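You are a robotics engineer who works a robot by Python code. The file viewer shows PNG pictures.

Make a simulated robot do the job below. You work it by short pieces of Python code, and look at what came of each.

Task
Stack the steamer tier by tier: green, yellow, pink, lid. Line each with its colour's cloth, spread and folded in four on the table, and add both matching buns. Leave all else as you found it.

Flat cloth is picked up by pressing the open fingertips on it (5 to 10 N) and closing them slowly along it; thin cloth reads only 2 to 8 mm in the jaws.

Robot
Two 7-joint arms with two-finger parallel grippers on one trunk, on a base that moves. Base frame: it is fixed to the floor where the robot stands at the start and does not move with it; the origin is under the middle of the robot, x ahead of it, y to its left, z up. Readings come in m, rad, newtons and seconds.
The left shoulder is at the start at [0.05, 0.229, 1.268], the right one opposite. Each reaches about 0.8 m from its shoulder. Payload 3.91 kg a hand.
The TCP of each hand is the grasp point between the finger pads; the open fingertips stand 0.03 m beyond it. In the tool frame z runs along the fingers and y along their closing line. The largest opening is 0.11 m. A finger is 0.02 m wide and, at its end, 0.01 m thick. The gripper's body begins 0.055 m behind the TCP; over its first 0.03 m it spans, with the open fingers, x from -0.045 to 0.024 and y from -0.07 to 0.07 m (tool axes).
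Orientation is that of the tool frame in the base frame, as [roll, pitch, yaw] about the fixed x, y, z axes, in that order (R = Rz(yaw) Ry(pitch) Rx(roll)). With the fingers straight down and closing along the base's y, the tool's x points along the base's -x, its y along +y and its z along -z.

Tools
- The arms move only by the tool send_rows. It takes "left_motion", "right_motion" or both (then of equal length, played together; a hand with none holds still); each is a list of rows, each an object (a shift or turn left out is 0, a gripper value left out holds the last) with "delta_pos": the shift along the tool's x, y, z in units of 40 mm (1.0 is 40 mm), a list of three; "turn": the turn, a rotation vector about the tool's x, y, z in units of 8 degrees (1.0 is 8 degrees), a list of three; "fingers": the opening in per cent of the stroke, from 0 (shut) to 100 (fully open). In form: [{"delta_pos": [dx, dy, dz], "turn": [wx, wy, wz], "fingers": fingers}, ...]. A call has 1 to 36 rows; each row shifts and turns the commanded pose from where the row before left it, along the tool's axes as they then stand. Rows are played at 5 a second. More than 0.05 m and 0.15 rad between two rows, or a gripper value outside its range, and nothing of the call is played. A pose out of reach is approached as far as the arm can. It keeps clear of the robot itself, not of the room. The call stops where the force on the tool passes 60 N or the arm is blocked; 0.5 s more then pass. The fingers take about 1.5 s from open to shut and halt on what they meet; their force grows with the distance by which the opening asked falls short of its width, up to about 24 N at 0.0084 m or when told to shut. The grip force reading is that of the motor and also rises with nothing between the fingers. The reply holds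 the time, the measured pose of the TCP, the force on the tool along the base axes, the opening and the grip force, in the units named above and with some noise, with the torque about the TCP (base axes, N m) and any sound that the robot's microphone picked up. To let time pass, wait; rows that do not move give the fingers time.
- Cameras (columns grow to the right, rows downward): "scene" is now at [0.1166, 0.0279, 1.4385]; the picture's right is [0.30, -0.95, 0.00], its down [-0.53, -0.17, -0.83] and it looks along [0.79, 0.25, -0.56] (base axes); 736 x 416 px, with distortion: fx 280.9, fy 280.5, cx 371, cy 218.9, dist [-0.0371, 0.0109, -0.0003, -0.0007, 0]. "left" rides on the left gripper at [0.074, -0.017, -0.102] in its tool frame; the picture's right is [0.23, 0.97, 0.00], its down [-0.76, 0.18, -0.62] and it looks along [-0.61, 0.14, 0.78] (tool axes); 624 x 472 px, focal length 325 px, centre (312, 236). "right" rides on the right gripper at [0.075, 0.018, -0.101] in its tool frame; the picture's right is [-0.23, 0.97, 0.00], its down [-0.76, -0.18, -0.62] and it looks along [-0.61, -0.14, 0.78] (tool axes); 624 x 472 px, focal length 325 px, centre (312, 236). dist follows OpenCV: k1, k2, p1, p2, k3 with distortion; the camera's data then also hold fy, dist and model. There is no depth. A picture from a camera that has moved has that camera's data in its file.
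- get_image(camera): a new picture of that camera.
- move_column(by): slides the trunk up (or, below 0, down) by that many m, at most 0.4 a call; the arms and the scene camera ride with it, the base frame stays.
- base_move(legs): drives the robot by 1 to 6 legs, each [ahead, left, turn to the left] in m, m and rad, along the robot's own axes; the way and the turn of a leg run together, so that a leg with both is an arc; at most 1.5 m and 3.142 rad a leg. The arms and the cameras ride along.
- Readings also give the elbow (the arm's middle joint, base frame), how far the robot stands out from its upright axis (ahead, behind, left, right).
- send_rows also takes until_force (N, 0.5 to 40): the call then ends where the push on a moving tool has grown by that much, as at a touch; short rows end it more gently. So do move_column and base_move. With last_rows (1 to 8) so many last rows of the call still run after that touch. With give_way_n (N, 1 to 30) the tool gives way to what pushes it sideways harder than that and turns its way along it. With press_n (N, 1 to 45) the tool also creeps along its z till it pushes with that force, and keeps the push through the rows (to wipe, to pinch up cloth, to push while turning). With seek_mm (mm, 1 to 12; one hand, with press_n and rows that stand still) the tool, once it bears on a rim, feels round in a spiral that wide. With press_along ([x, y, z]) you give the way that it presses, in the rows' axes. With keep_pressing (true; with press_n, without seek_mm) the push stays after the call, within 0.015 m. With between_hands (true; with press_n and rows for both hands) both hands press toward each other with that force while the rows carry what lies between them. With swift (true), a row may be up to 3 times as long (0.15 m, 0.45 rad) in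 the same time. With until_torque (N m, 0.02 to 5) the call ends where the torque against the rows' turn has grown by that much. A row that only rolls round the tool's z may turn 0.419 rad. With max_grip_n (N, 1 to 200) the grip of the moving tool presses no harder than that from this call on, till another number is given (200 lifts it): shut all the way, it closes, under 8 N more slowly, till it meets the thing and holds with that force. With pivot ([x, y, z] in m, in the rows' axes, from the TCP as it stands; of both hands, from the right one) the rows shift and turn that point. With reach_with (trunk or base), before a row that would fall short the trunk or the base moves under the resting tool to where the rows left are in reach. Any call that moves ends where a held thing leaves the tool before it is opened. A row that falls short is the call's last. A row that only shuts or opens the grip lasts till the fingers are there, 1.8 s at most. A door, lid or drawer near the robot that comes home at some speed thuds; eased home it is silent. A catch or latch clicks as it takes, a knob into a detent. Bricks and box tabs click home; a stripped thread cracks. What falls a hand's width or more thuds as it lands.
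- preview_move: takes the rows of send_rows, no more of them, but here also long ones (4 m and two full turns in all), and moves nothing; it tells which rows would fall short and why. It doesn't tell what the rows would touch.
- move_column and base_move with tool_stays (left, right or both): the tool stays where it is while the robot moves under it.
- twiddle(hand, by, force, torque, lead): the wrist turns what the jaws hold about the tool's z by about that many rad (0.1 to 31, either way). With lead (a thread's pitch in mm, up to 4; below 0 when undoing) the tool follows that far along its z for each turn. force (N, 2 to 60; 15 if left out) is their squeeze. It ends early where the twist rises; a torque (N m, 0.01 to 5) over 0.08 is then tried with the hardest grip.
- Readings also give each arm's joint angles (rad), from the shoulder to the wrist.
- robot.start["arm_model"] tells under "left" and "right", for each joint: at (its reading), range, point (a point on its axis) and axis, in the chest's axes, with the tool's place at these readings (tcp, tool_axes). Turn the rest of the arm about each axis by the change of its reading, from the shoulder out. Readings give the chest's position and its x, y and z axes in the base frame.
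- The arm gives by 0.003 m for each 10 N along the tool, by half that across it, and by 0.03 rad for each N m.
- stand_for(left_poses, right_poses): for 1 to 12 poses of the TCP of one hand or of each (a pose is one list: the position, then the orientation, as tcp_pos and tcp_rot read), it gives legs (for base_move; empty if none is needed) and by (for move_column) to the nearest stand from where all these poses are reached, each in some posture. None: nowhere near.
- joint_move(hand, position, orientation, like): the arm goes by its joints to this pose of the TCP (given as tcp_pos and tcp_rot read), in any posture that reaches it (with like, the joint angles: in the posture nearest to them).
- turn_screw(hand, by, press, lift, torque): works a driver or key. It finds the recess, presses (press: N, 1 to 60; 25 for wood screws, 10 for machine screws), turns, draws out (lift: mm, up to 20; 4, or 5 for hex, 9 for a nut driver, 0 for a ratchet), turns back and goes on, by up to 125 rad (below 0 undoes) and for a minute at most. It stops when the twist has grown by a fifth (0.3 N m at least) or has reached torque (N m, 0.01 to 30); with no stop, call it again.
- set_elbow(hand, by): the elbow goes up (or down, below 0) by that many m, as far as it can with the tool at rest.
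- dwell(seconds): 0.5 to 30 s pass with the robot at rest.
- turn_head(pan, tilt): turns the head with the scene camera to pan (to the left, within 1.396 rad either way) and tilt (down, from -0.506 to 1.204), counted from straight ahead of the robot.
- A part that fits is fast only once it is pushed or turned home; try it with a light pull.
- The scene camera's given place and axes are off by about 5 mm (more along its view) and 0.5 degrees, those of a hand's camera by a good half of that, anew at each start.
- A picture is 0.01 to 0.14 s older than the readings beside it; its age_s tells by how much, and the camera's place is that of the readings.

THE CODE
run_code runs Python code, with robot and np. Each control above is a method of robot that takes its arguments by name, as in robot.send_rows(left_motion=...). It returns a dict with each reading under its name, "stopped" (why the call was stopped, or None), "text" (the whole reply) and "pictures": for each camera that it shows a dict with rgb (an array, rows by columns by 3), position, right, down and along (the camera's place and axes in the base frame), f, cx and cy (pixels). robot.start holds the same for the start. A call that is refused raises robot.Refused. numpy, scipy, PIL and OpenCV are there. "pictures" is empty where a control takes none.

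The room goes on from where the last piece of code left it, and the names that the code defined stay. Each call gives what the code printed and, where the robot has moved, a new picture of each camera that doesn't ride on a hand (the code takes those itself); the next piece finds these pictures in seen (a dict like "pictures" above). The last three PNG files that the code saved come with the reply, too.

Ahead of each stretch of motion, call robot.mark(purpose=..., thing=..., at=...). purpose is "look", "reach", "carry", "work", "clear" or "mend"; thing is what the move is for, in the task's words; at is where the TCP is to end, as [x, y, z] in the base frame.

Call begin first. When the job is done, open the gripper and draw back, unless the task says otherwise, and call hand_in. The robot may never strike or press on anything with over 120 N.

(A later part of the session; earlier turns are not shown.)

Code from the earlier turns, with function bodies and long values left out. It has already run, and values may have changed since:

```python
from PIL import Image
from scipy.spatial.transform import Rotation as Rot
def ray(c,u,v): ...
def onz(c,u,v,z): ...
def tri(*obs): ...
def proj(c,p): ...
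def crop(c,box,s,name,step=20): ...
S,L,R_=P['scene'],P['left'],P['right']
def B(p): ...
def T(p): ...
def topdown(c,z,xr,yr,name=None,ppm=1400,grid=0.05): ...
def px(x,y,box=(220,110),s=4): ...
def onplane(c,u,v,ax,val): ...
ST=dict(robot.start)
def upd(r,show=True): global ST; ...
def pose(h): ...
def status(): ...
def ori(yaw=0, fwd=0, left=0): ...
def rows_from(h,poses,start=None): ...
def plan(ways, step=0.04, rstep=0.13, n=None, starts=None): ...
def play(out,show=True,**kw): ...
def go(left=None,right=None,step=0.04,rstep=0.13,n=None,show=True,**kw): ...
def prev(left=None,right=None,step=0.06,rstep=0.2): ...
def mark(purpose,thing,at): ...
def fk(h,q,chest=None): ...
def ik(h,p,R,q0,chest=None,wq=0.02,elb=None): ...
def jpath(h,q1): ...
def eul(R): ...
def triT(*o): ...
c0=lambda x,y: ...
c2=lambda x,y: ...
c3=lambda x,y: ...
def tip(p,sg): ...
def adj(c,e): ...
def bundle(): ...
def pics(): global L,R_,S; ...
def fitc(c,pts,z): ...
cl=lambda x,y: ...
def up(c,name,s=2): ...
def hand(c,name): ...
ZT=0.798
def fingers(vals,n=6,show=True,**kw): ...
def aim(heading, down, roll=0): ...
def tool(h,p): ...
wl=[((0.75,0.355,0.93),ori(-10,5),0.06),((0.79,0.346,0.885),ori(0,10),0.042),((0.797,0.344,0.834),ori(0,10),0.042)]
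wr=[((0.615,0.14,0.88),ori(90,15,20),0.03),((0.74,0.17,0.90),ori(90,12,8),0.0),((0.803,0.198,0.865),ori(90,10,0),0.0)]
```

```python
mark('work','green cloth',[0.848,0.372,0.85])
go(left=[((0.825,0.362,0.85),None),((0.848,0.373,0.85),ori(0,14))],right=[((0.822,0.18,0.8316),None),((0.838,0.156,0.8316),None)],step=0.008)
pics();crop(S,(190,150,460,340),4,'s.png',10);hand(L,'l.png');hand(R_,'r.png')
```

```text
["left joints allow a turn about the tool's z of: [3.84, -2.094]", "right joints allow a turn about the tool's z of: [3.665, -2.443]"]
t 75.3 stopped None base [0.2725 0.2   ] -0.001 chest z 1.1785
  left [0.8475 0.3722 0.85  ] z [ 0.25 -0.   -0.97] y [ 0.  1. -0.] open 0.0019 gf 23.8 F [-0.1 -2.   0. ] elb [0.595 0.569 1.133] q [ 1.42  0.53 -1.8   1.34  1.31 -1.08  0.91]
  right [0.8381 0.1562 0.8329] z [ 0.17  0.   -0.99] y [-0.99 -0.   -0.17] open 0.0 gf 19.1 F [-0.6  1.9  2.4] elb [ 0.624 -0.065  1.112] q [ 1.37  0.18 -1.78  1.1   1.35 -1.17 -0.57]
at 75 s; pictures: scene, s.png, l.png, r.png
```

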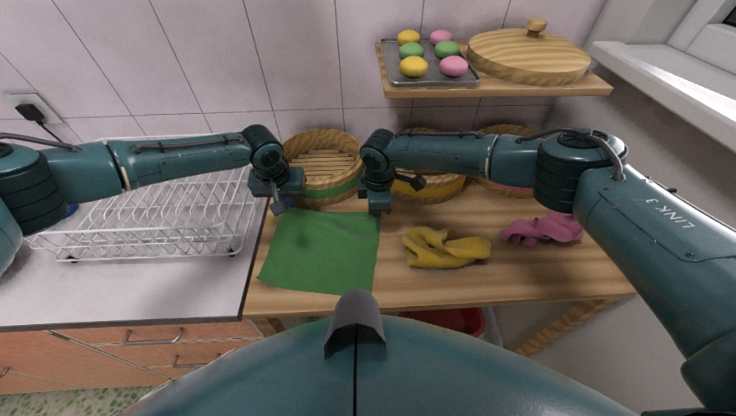

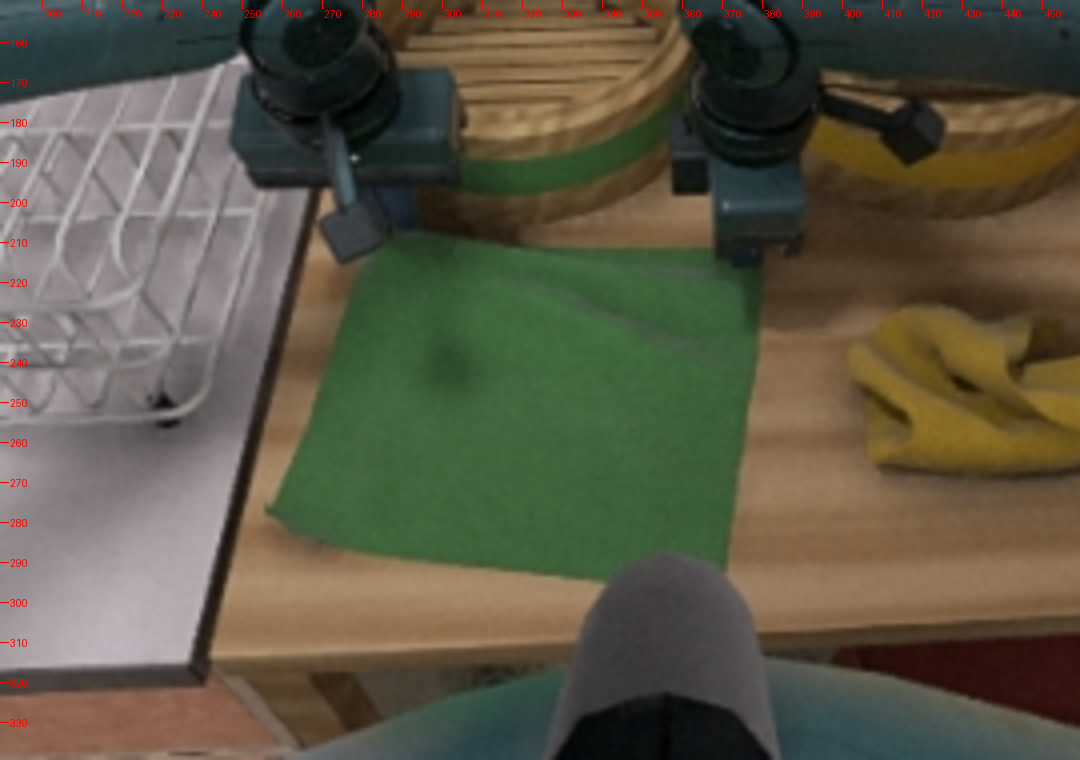

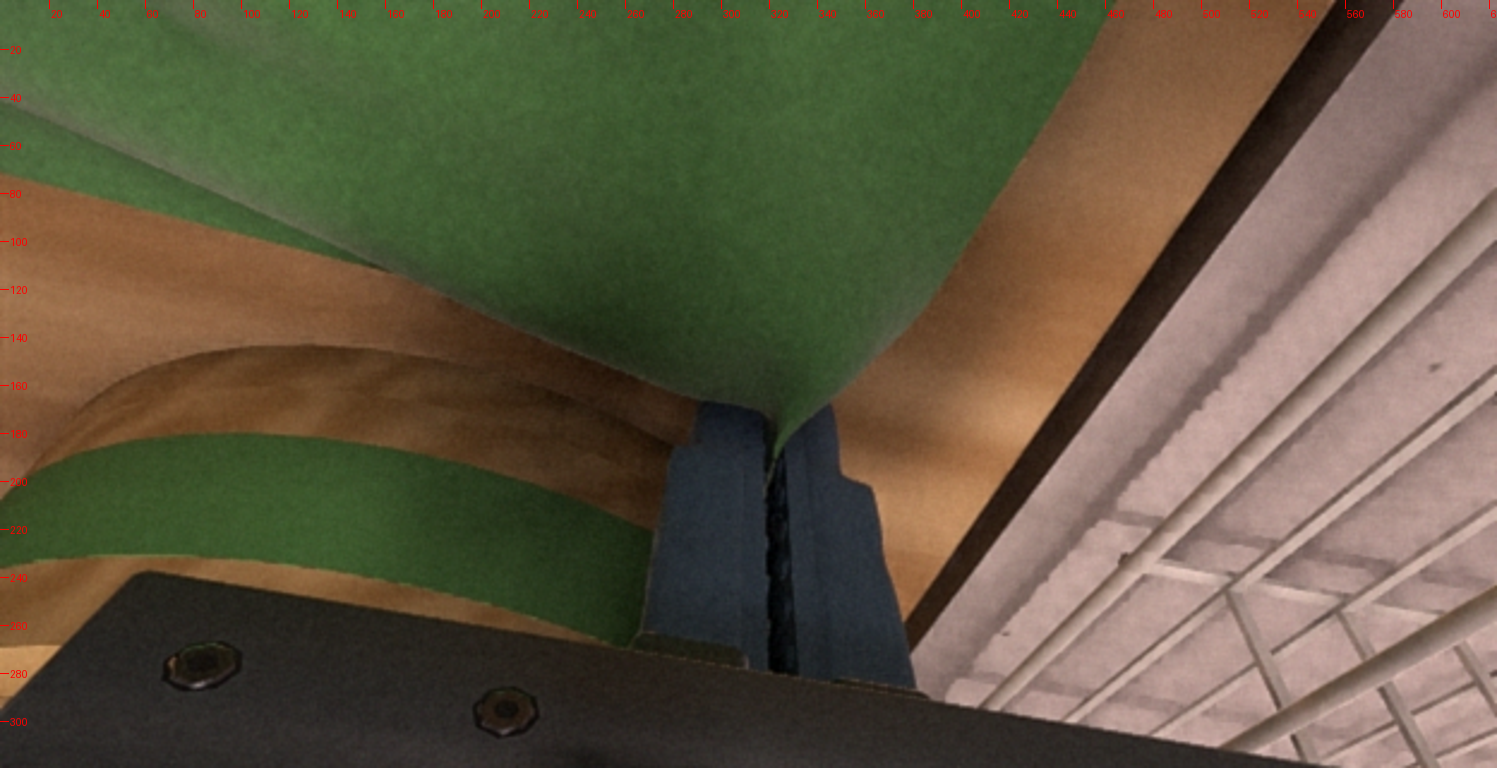

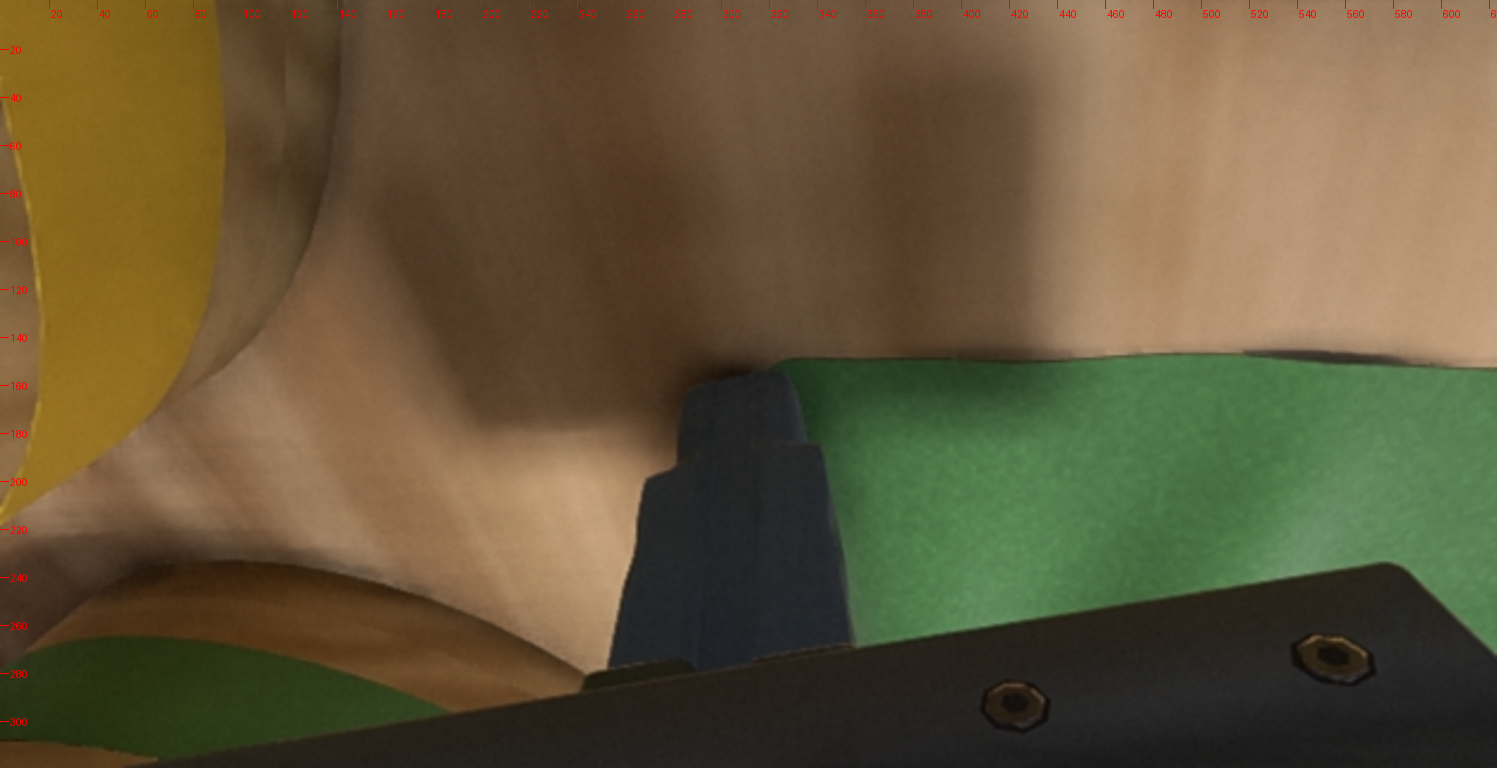

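```python
mark('clear','green cloth',[0.80,0.36,0.93])
fingers({'left':0.025},2,show=False)
go(left=[((0.845,0.372,0.885),None,0.04),((0.80,0.36,0.93),ori(0,10),0.06)],right=[((0.83,0.155,0.87),ori(80,10),0.02),((0.79,0.15,0.92),ori(0,10),0.06)],step=0.025)
pics();hand(L,'l.png');hand(R_,'r.png');topdown(S,ZT,(0.58,0.9),(0.08,0.46),'s.png',ppm=2800,grid=0.02)
```

```text
['left_mean force: [0.19, -0.33, 0.0]', 'right_mean force: [-0.71, 0.76, 2.77]']
["left joints allow a turn about the tool's z of: [4.014, -1.92]", "right joints allow a turn about the tool's z of: [2.618, -4.189]"]
t 79.6 stopped None base [0.2725 0.2   ] -0.001 chest z 1.1787
  left [0.7998 0.3593 0.9292] z [ 0.18  0.01 -0.98] y [0.   1.   0.01] open 0.0603 gf 0.0 F [0.3 0.  0. ] elb [0.586 0.591 1.175] q [ 1.57  0.61 -1.77  1.6   1.4  -1.28  1.02]
  right [0.7896 0.1499 0.9183] z [ 0.17 -0.   -0.99] y [0.01 1.   0.  ] open 0.0603 gf 0.1 F [-0.2 -0.4 -0.4] elb [ 0.62  -0.114  1.143] q [ 1.46  0.34 -1.64  1.49  1.31 -1.38  1.19]
at 80 s; pictures: scene, l.png, r.png, s.png
```

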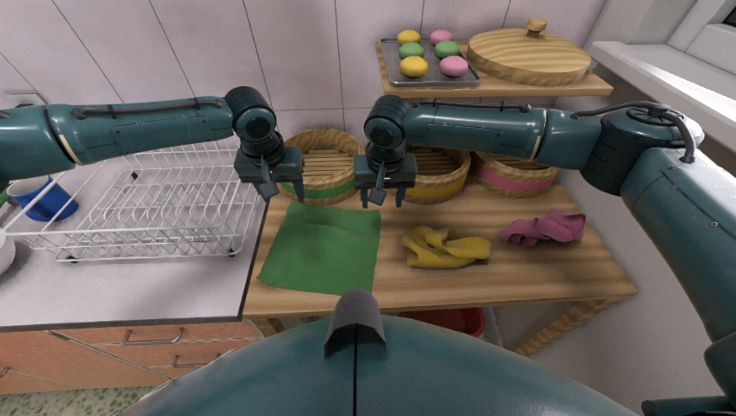

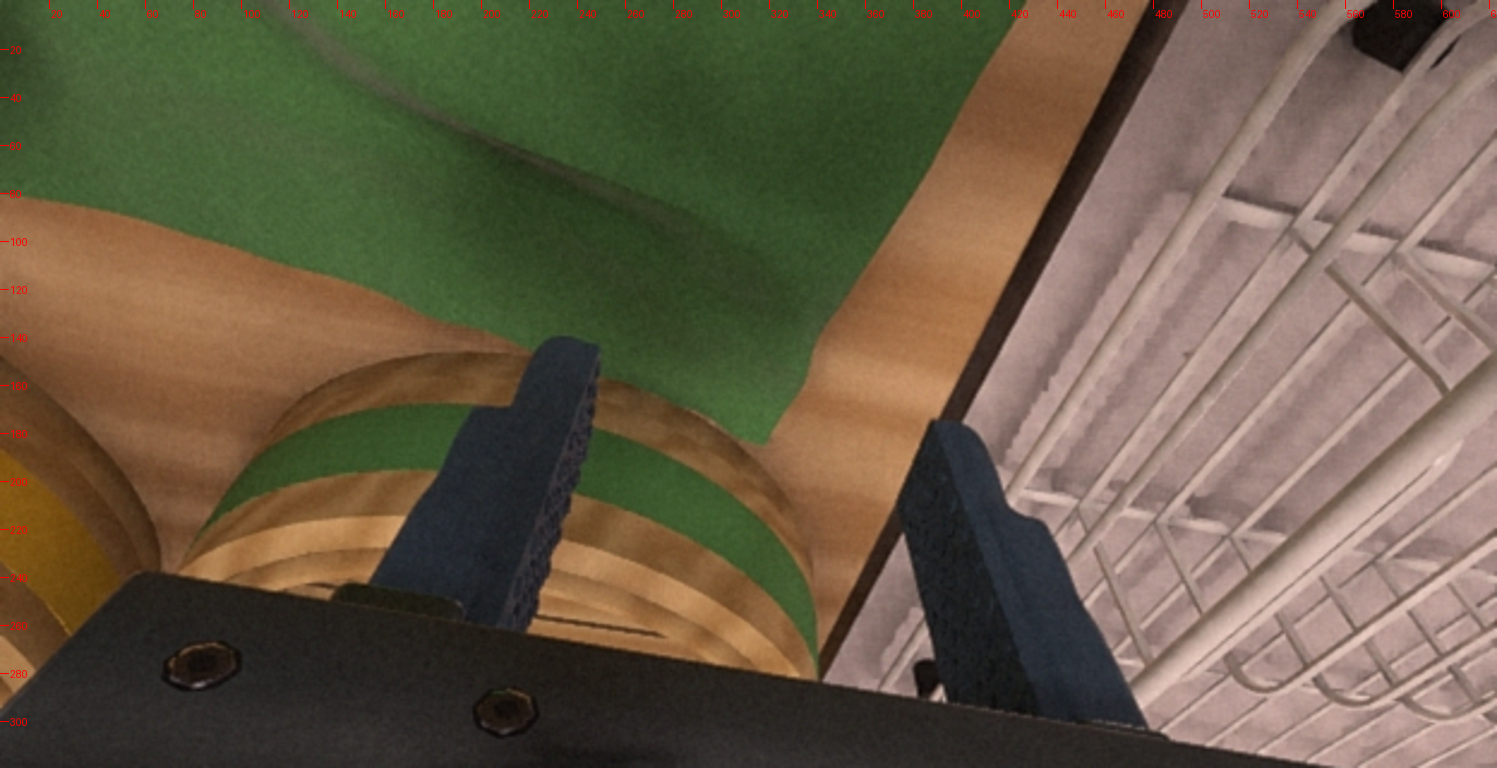

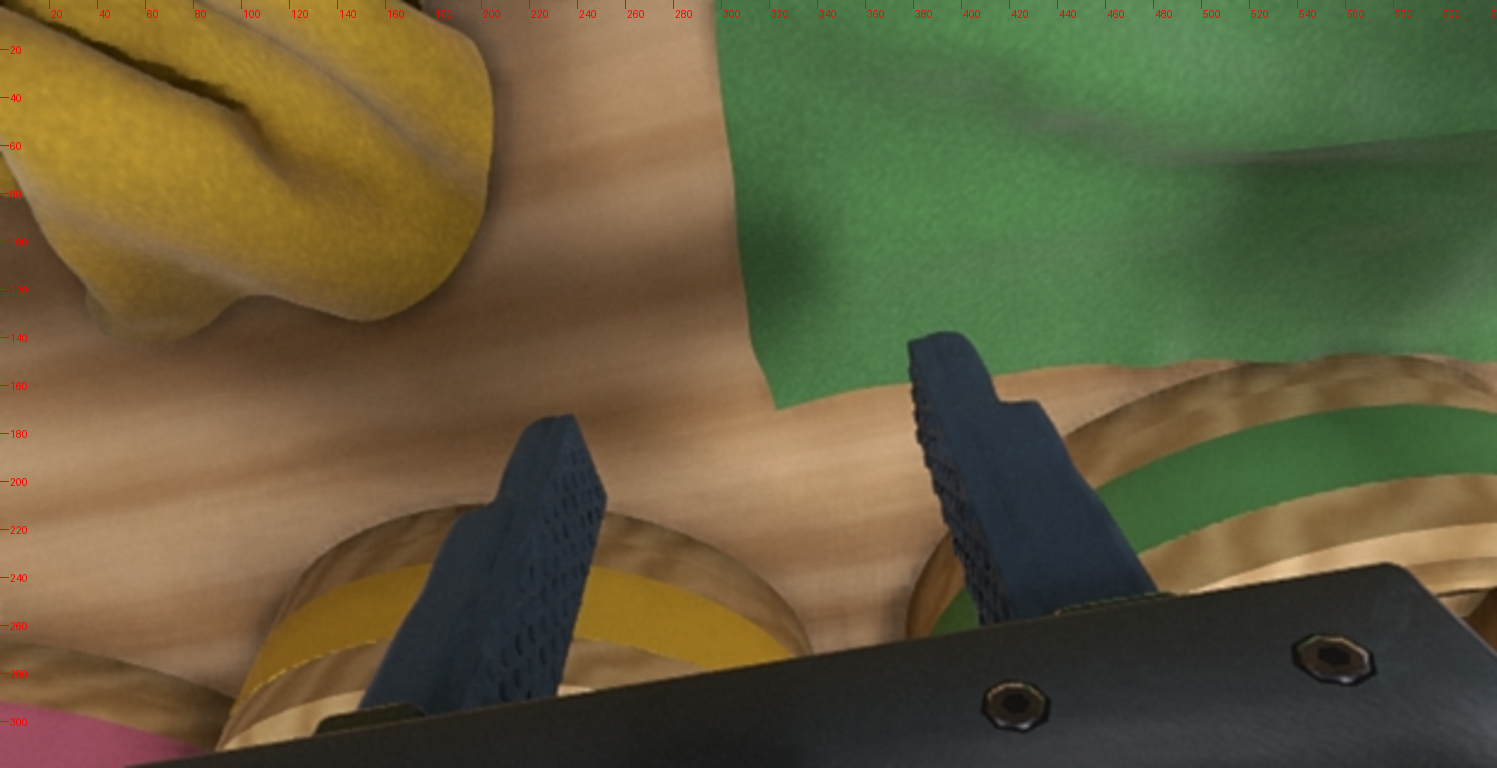

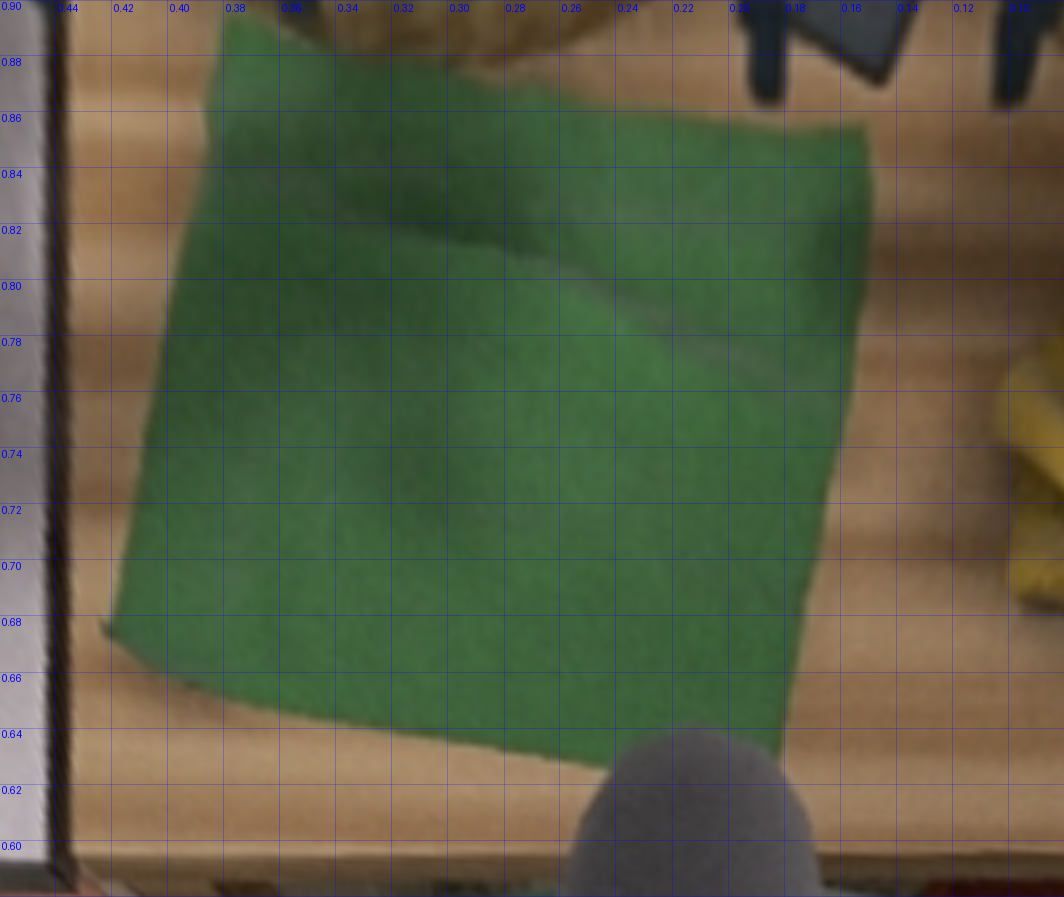

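```python
def oriy(yaw,lean):  # turned by yaw, leaned about the closing line
    return Rot.from_euler('z',yaw,degrees=True).as_matrix()@ori(0,lean)
wl=[((0.72,0.38,0.93),oriy(-5,17),0.045),((0.645,0.396,0.875),oriy(-10,25),0.036)]
wr=[((0.70,0.18,0.92),oriy(-5,17),0.045),((0.615,0.208,0.875),oriy(-9,25),0.036)]
prev(left=wl,right=wr)
mark('reach','green cloth',[0.62,0.208,0.832])
go(left=wl,right=wr,step=0.03)
pics();hand(L,'l.png');hand(R_,'r.png')
def both(xr,yr,name,ppm=2800,z=None,grid=0.02):
    ims=[topdown(c,z or ZT+0.001,xr[i],yr[i],None,ppm,grid) for i,c in enumerate((L,R_))]
    o=Image.new('RGB',(ims[0].width+ims[1].width+10,max(i.height for i in ims)));o.paste(ims[0],(0,0));o.paste(ims[1],(ims[0].width+10,0));o.save(name)
both([(0.59,0.75),(0.59,0.75)],[(0.32,0.46),(0.14,0.28)],'b.png',ppm=5000,grid=0.01)
```

```text
every row is in reach
["left joints allow a turn about the tool's z of: [4.712, -1.745]", "right joints allow a turn about the tool's z of: [1.396, -4.887]"]
t 81.7 stopped None base [0.2725 0.2   ] -0.001 chest z 1.1781
  left [0.6447 0.3953 0.8753] z [ 0.42 -0.07 -0.91] y [ 0.17  0.99 -0.  ] open 0.0363 gf 0.1 F [0.5 0.2 0.3] elb [0.495 0.684 1.146] q [ 1.43  1.02 -1.96  2.33  0.7  -1.14  1.38]
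  right [0.6145 0.2074 0.8752] z [ 0.42 -0.06 -0.9 ] y [0.15 0.99 0.  ] open 0.0363 gf 0.1 F [-0.4  0.1  0.1] elb [ 0.624 -0.061  1.11 ] q [ 1.37  0.17 -1.86  2.05  0.86 -1.61  2.13]
at 82 s; pictures: scene, l.png, r.png, b.png
```

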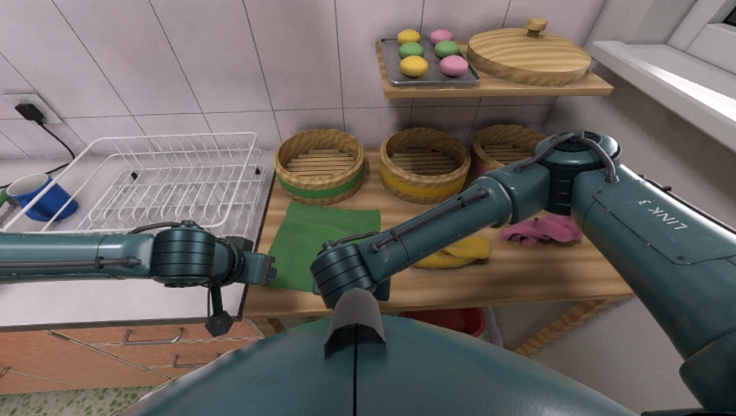

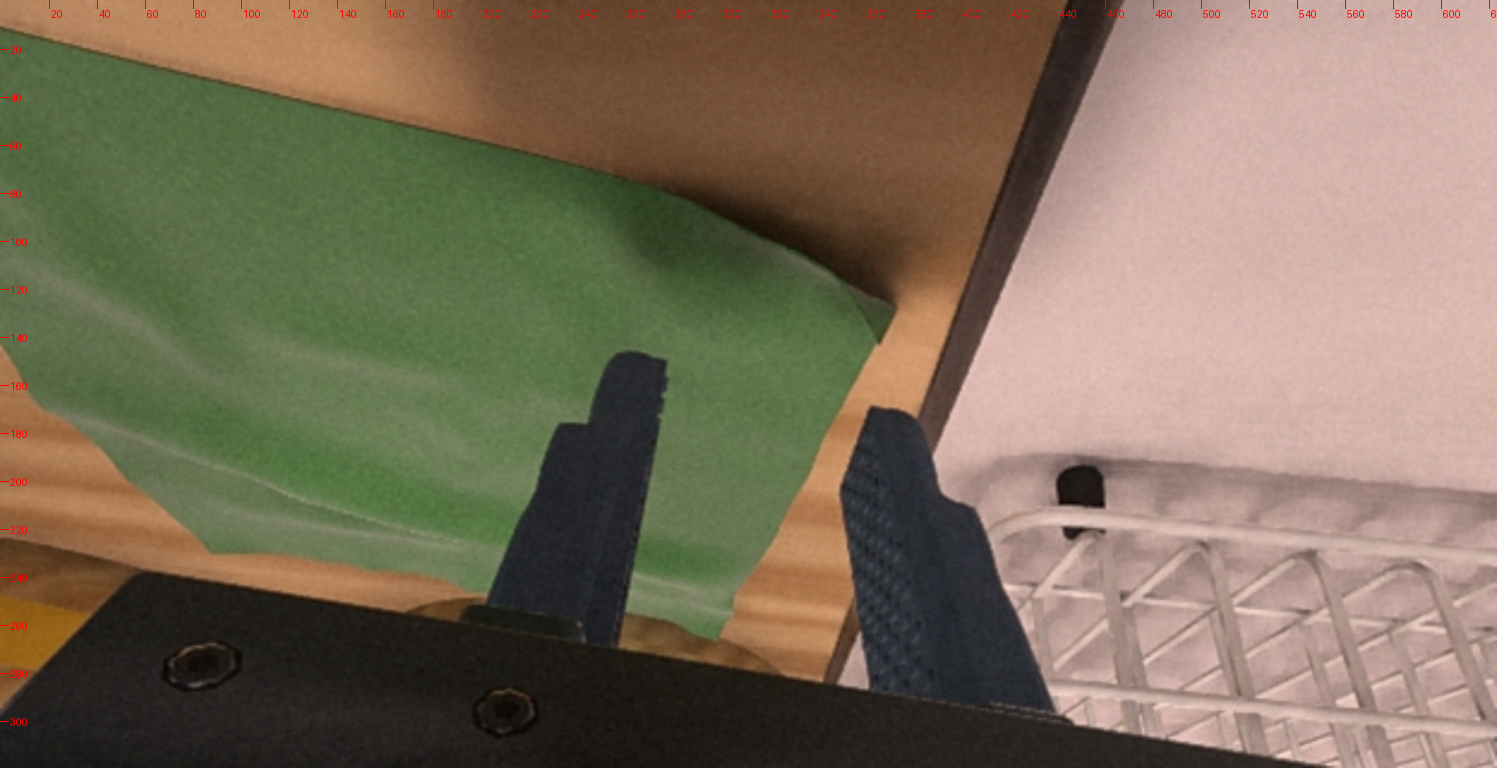

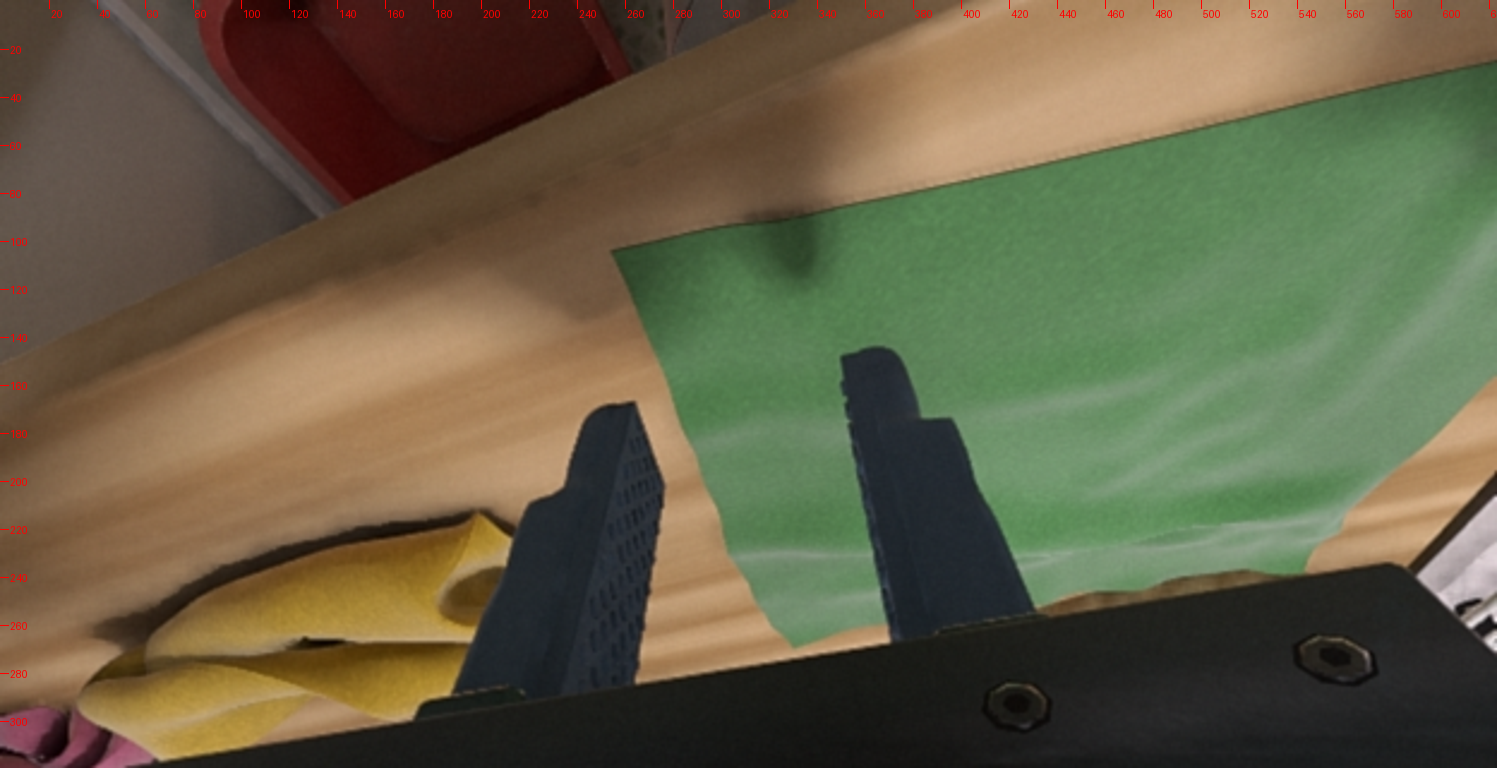

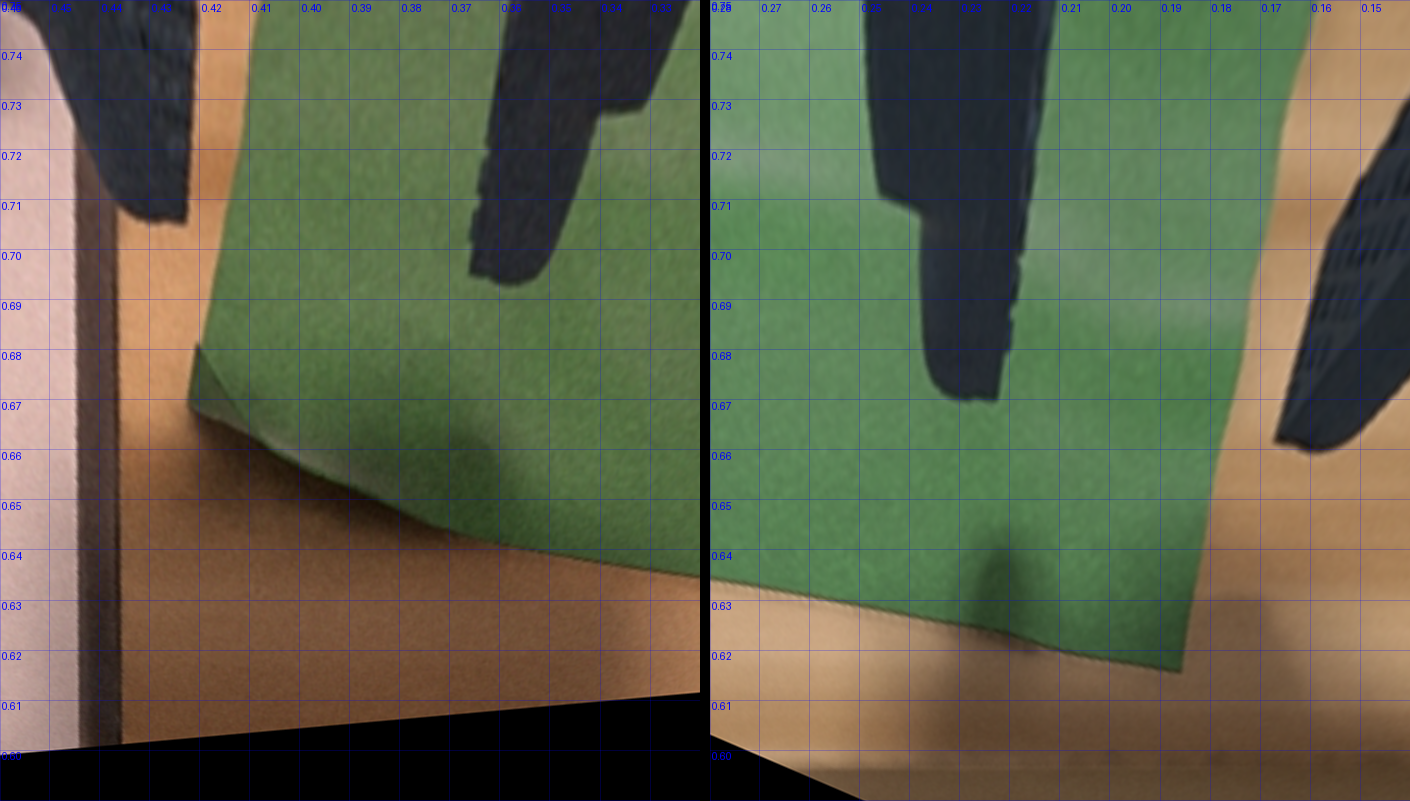

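```python
def pinch(hands,force=6,still=4,n=7,show=True):
    rw={}
    for h in hands:
        o=ST[h+'_opening']/0.11*100
        rw[h+'_motion']=[{} for i in range(still)]+[{'fingers':float(o*(1-(i+1)/n))} for i in range(n)]
        for x in rw[h+'_motion']: x.setdefault('delta_pos',[0,0,0])
    r=upd(robot.send_rows(**rw,press_n=force),show)
    print([l for l in r['text'].split('\n') if l.split(':')[0] not in robot.start and 'joints allow' not in l])
    return r
mark('reach','green cloth',[0.6245,0.2105,0.832])
go(left=[((0.6525,0.397,0.8335),None)],right=[((0.6245,0.2105,0.8345),None)],step=0.015)
mark('work','green cloth',[0.6245,0.2105,0.832])
pinch(['left','right'])
pics();hand(L,'l.png');hand(R_,'r.png')
```

```text
["left joints allow a turn about the tool's z of: [4.712, -3.142]", "right joints allow a turn about the tool's z of: [1.92, -4.014]"]
t 82.9 stopped None base [0.2725 0.2   ] -0.001 chest z 1.1781
  left [0.6529 0.3973 0.8332] z [ 0.42 -0.07 -0.91] y [ 0.17  0.99 -0.  ] open 0.0363 gf 0.2 F [0.5 0.2 0.5] elb [0.501 0.676 1.126] q [ 1.33  0.98 -1.98  2.22  0.6  -1.07  1.4 ]
  right [0.6253 0.2106 0.8338] z [ 0.42 -0.06 -0.91] y [0.15 0.99 0.  ] open 0.0363 gf 0.1 F [-0.1 -0.2  0. ] elb [ 0.619 -0.058  1.087] q [ 1.3   0.15 -1.92  1.94  0.77 -1.53  2.1 ]
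t 91.3 stopped None base [0.2725 0.2   ] -0.001 chest z 1.1781
  left [0.655  0.3936 0.8302] z [ 0.42 -0.09 -0.9 ] y [ 0.18  0.98 -0.01] open 0.0018 gf 24.6 F [-0.9 -3.4  6.5] elb [0.501 0.675 1.122] q [ 1.31  0.98 -1.97  2.21  0.59 -1.05  1.4 ]
  right [0.6272 0.2118 0.8325] z [ 0.43 -0.06 -0.9 ] y [0.15 0.99 0.01] open 0.005 gf 2.5 F [0.5 3.1 7.4] elb [ 0.617 -0.058  1.085] q [ 1.29  0.16 -1.92  1.93  0.76 -1.53  2.09]
['left_mean force: [0.02, -3.01, 5.89]', 'right_mean force: [-0.31, 2.22, 6.2]']
at 91 s; pictures: scene, l.png, r.png
```

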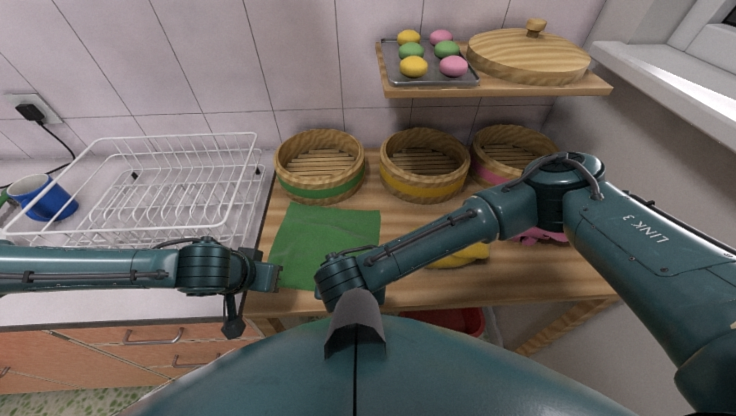

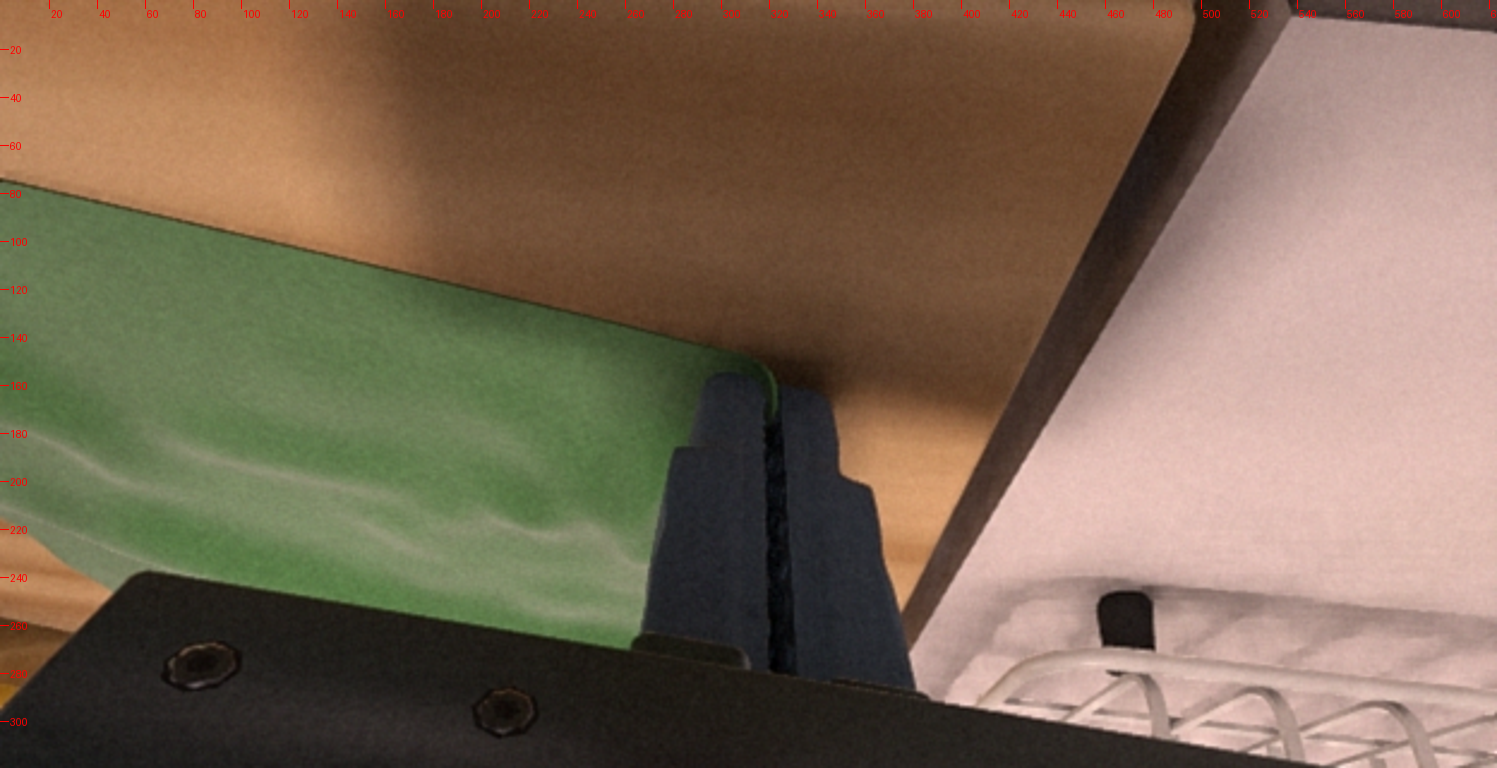

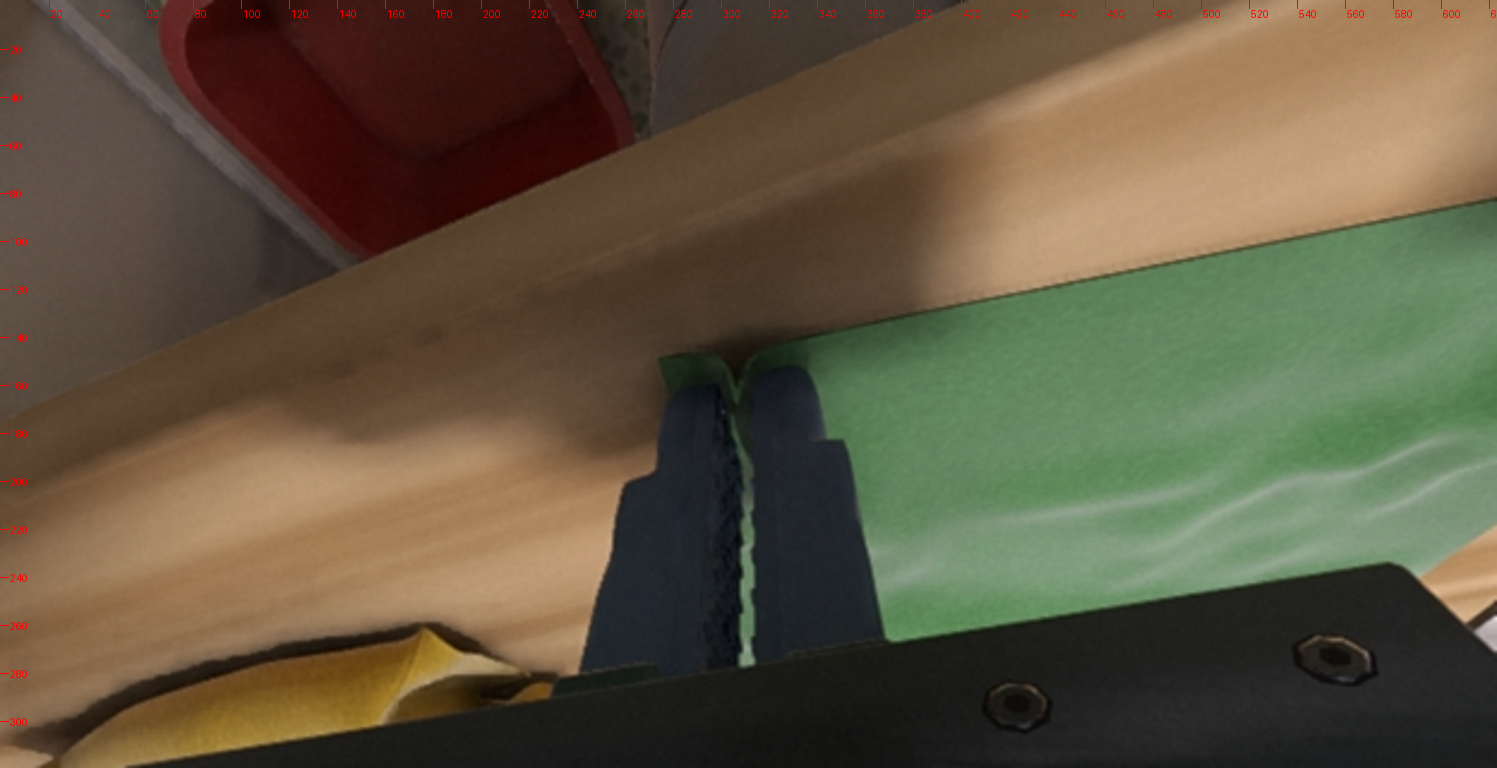

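```python
r=upd(robot.send_rows(right_motion=[{'fingers':0}]))
pl,Rl=pose('left');pr,Rr=pose('right')
mark('work','green cloth',[0.80,0.19,0.84])
if ST['right_gripper_force']>15:
    go(left=[((0.64,0.385,0.86),oriy(-7,22),0),((0.622,0.365,0.90),oriy(0,18),0)],right=[((0.622,0.203,0.86),oriy(-7,22),0),((0.618,0.182,0.90),oriy(0,18),0)],step=0.018)
pics();hand(L,'l.png');hand(R_,'r.png');topdown(S,ZT,(0.58,0.9),(0.08,0.46),'s.png',ppm=2800,grid=0.02)
```

```text
t 91.6 stopped None base [0.2725 0.2   ] -0.001 chest z 1.1781
  left [0.655  0.3936 0.8302] z [ 0.42 -0.09 -0.9 ] y [ 0.18  0.98 -0.01] open 0.0018 gf 23.9 F [-0.2 -3.6  5.9] elb [0.501 0.675 1.122] q [ 1.31  0.98 -1.97  2.21  0.59 -1.05  1.4 ]
  right [0.6272 0.2119 0.8325] z [ 0.43 -0.06 -0.9 ] y [0.15 0.99 0.01] open 0.005 gf 3.0 F [0.5 2.8 7.8] elb [ 0.617 -0.058  1.085] q [ 1.29  0.16 -1.92  1.93  0.76 -1.53  2.09]
at 92 s; pictures: scene, l.png, r.png, s.png
```

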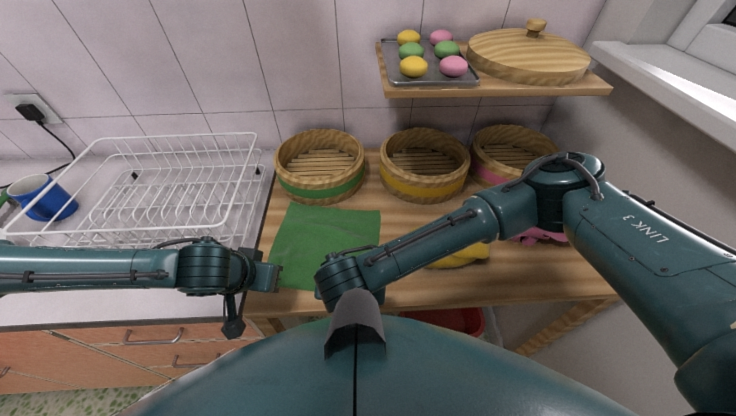

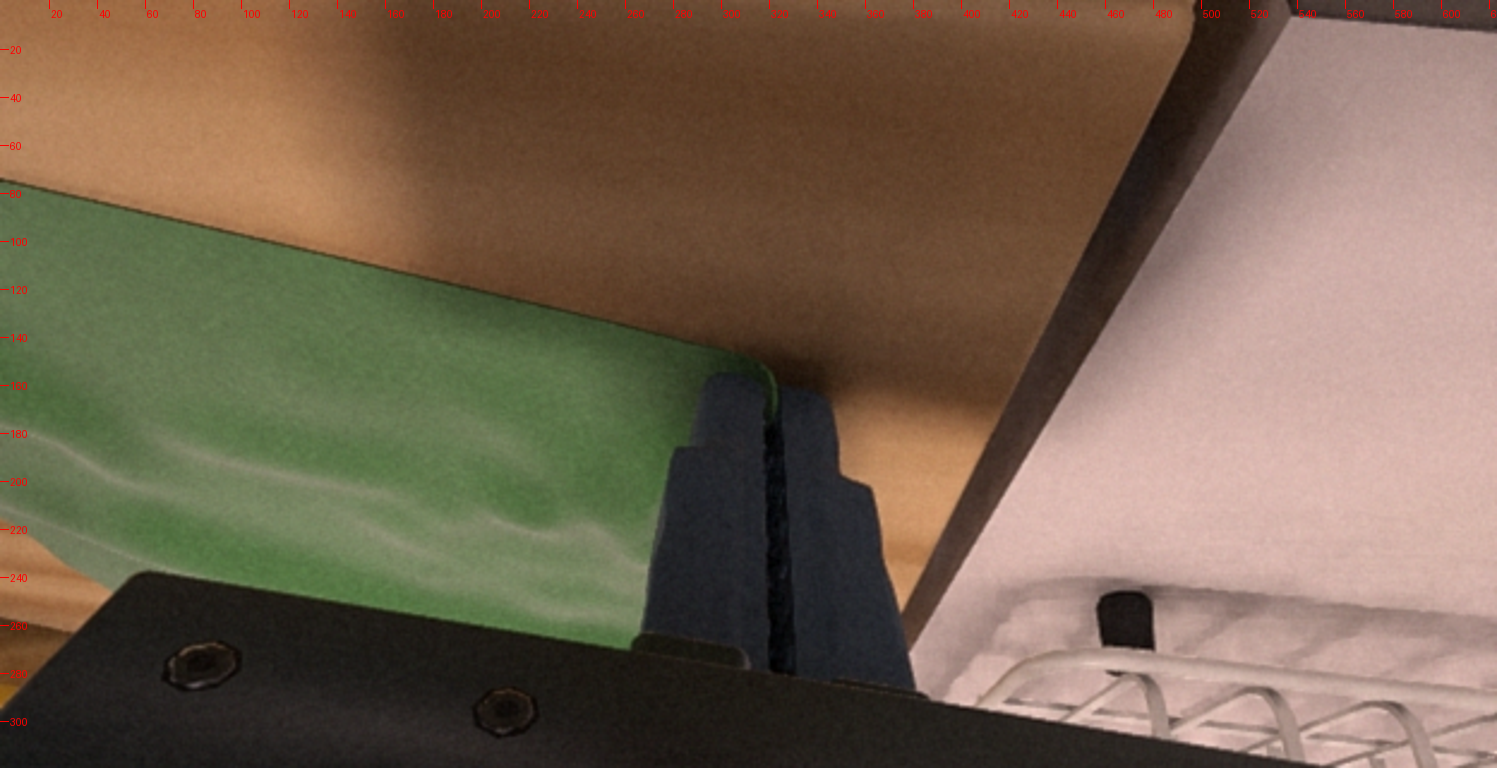

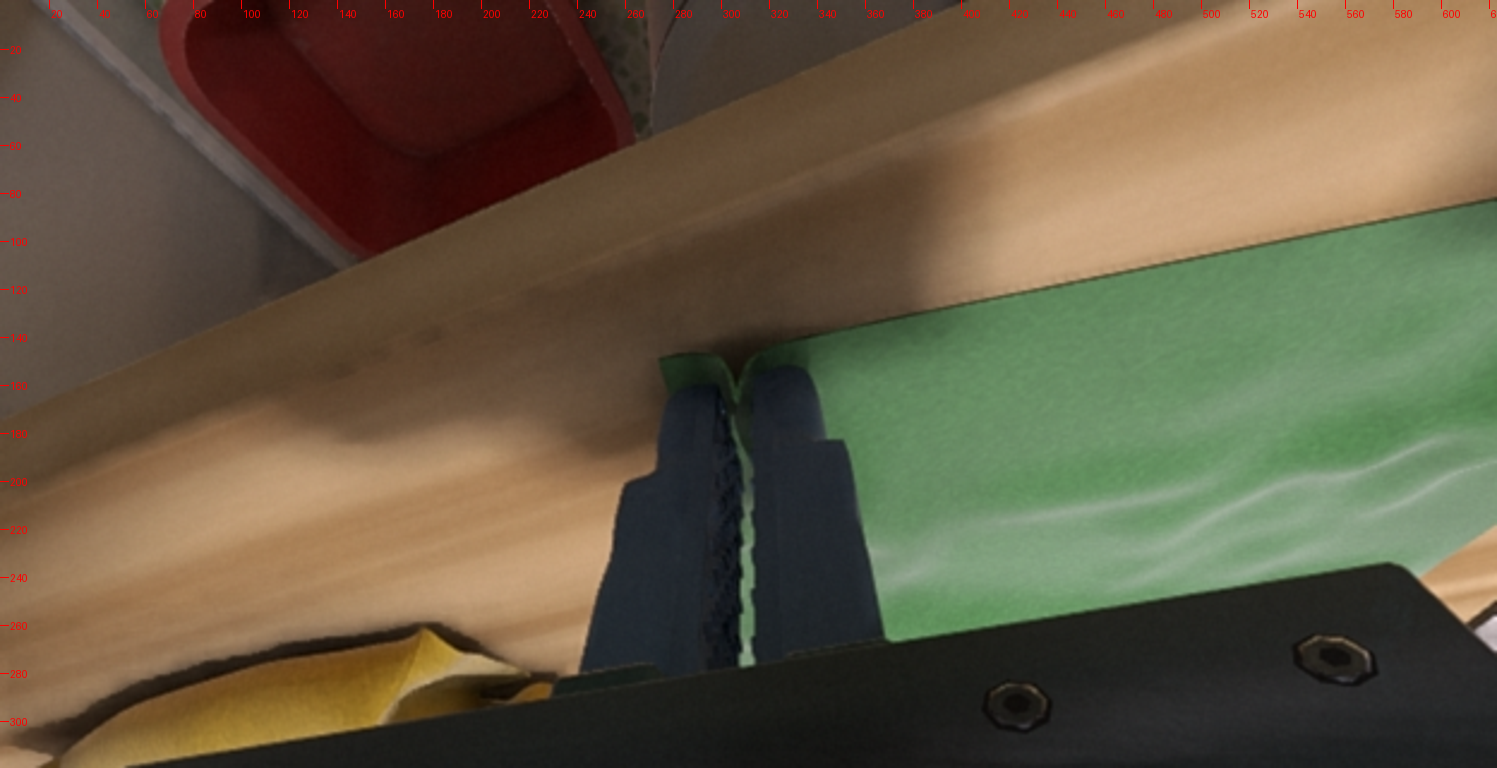

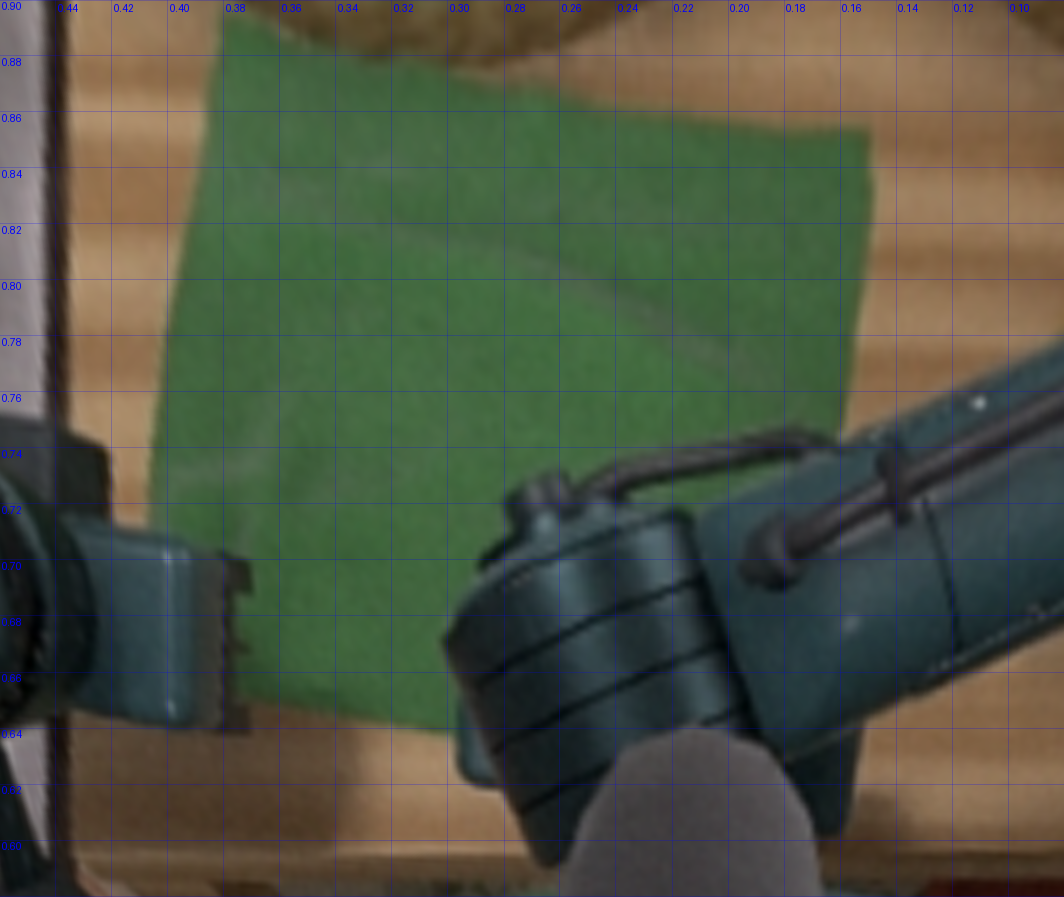

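```python
r=upd(robot.send_rows(right_motion=[{'fingers':0}]*4,max_grip_n=200))
print(r['text'][-300:])
```

```text
t 92.5 stopped None base [0.2725 0.2   ] -0.001 chest z 1.1781
  left [0.655  0.3936 0.8302] z [ 0.42 -0.09 -0.9 ] y [ 0.18  0.98 -0.01] open 0.0018 gf 24.2 F [-0.2 -3.7  6. ] elb [0.501 0.675 1.122] q [ 1.31  0.98 -1.97  2.21  0.59 -1.05  1.4 ]
  right [0.6272 0.2119 0.8325] z [ 0.43 -0.06 -0.9 ] y [0.15 0.99 0.01] open 0.005 gf 2.9 F [0.5 2.8 8. ] elb [ 0.617 -0.058  1.085] q [ 1.29  0.16 -1.92  1.93  0.76 -1.53  2.09]
2, -5.585]
trunk travel left (down, up): [-0.399, 0.104]
robot x, y, heading: [0.221, 0.2558, 0.224]
stands out: [0.41, 0.3, 0.54, 0.32]
chest position: [0.2204, 0.2546, 1.1781]
chest axes: [[0.9742, 0.2257, 0.0008], [-0.2257, 0.9742, 0.0003], [-0.0007, -0.0005, 1.0]]
head pan, tilt: [-0.051, 0.852]
at 93 s; pictures: scene
```

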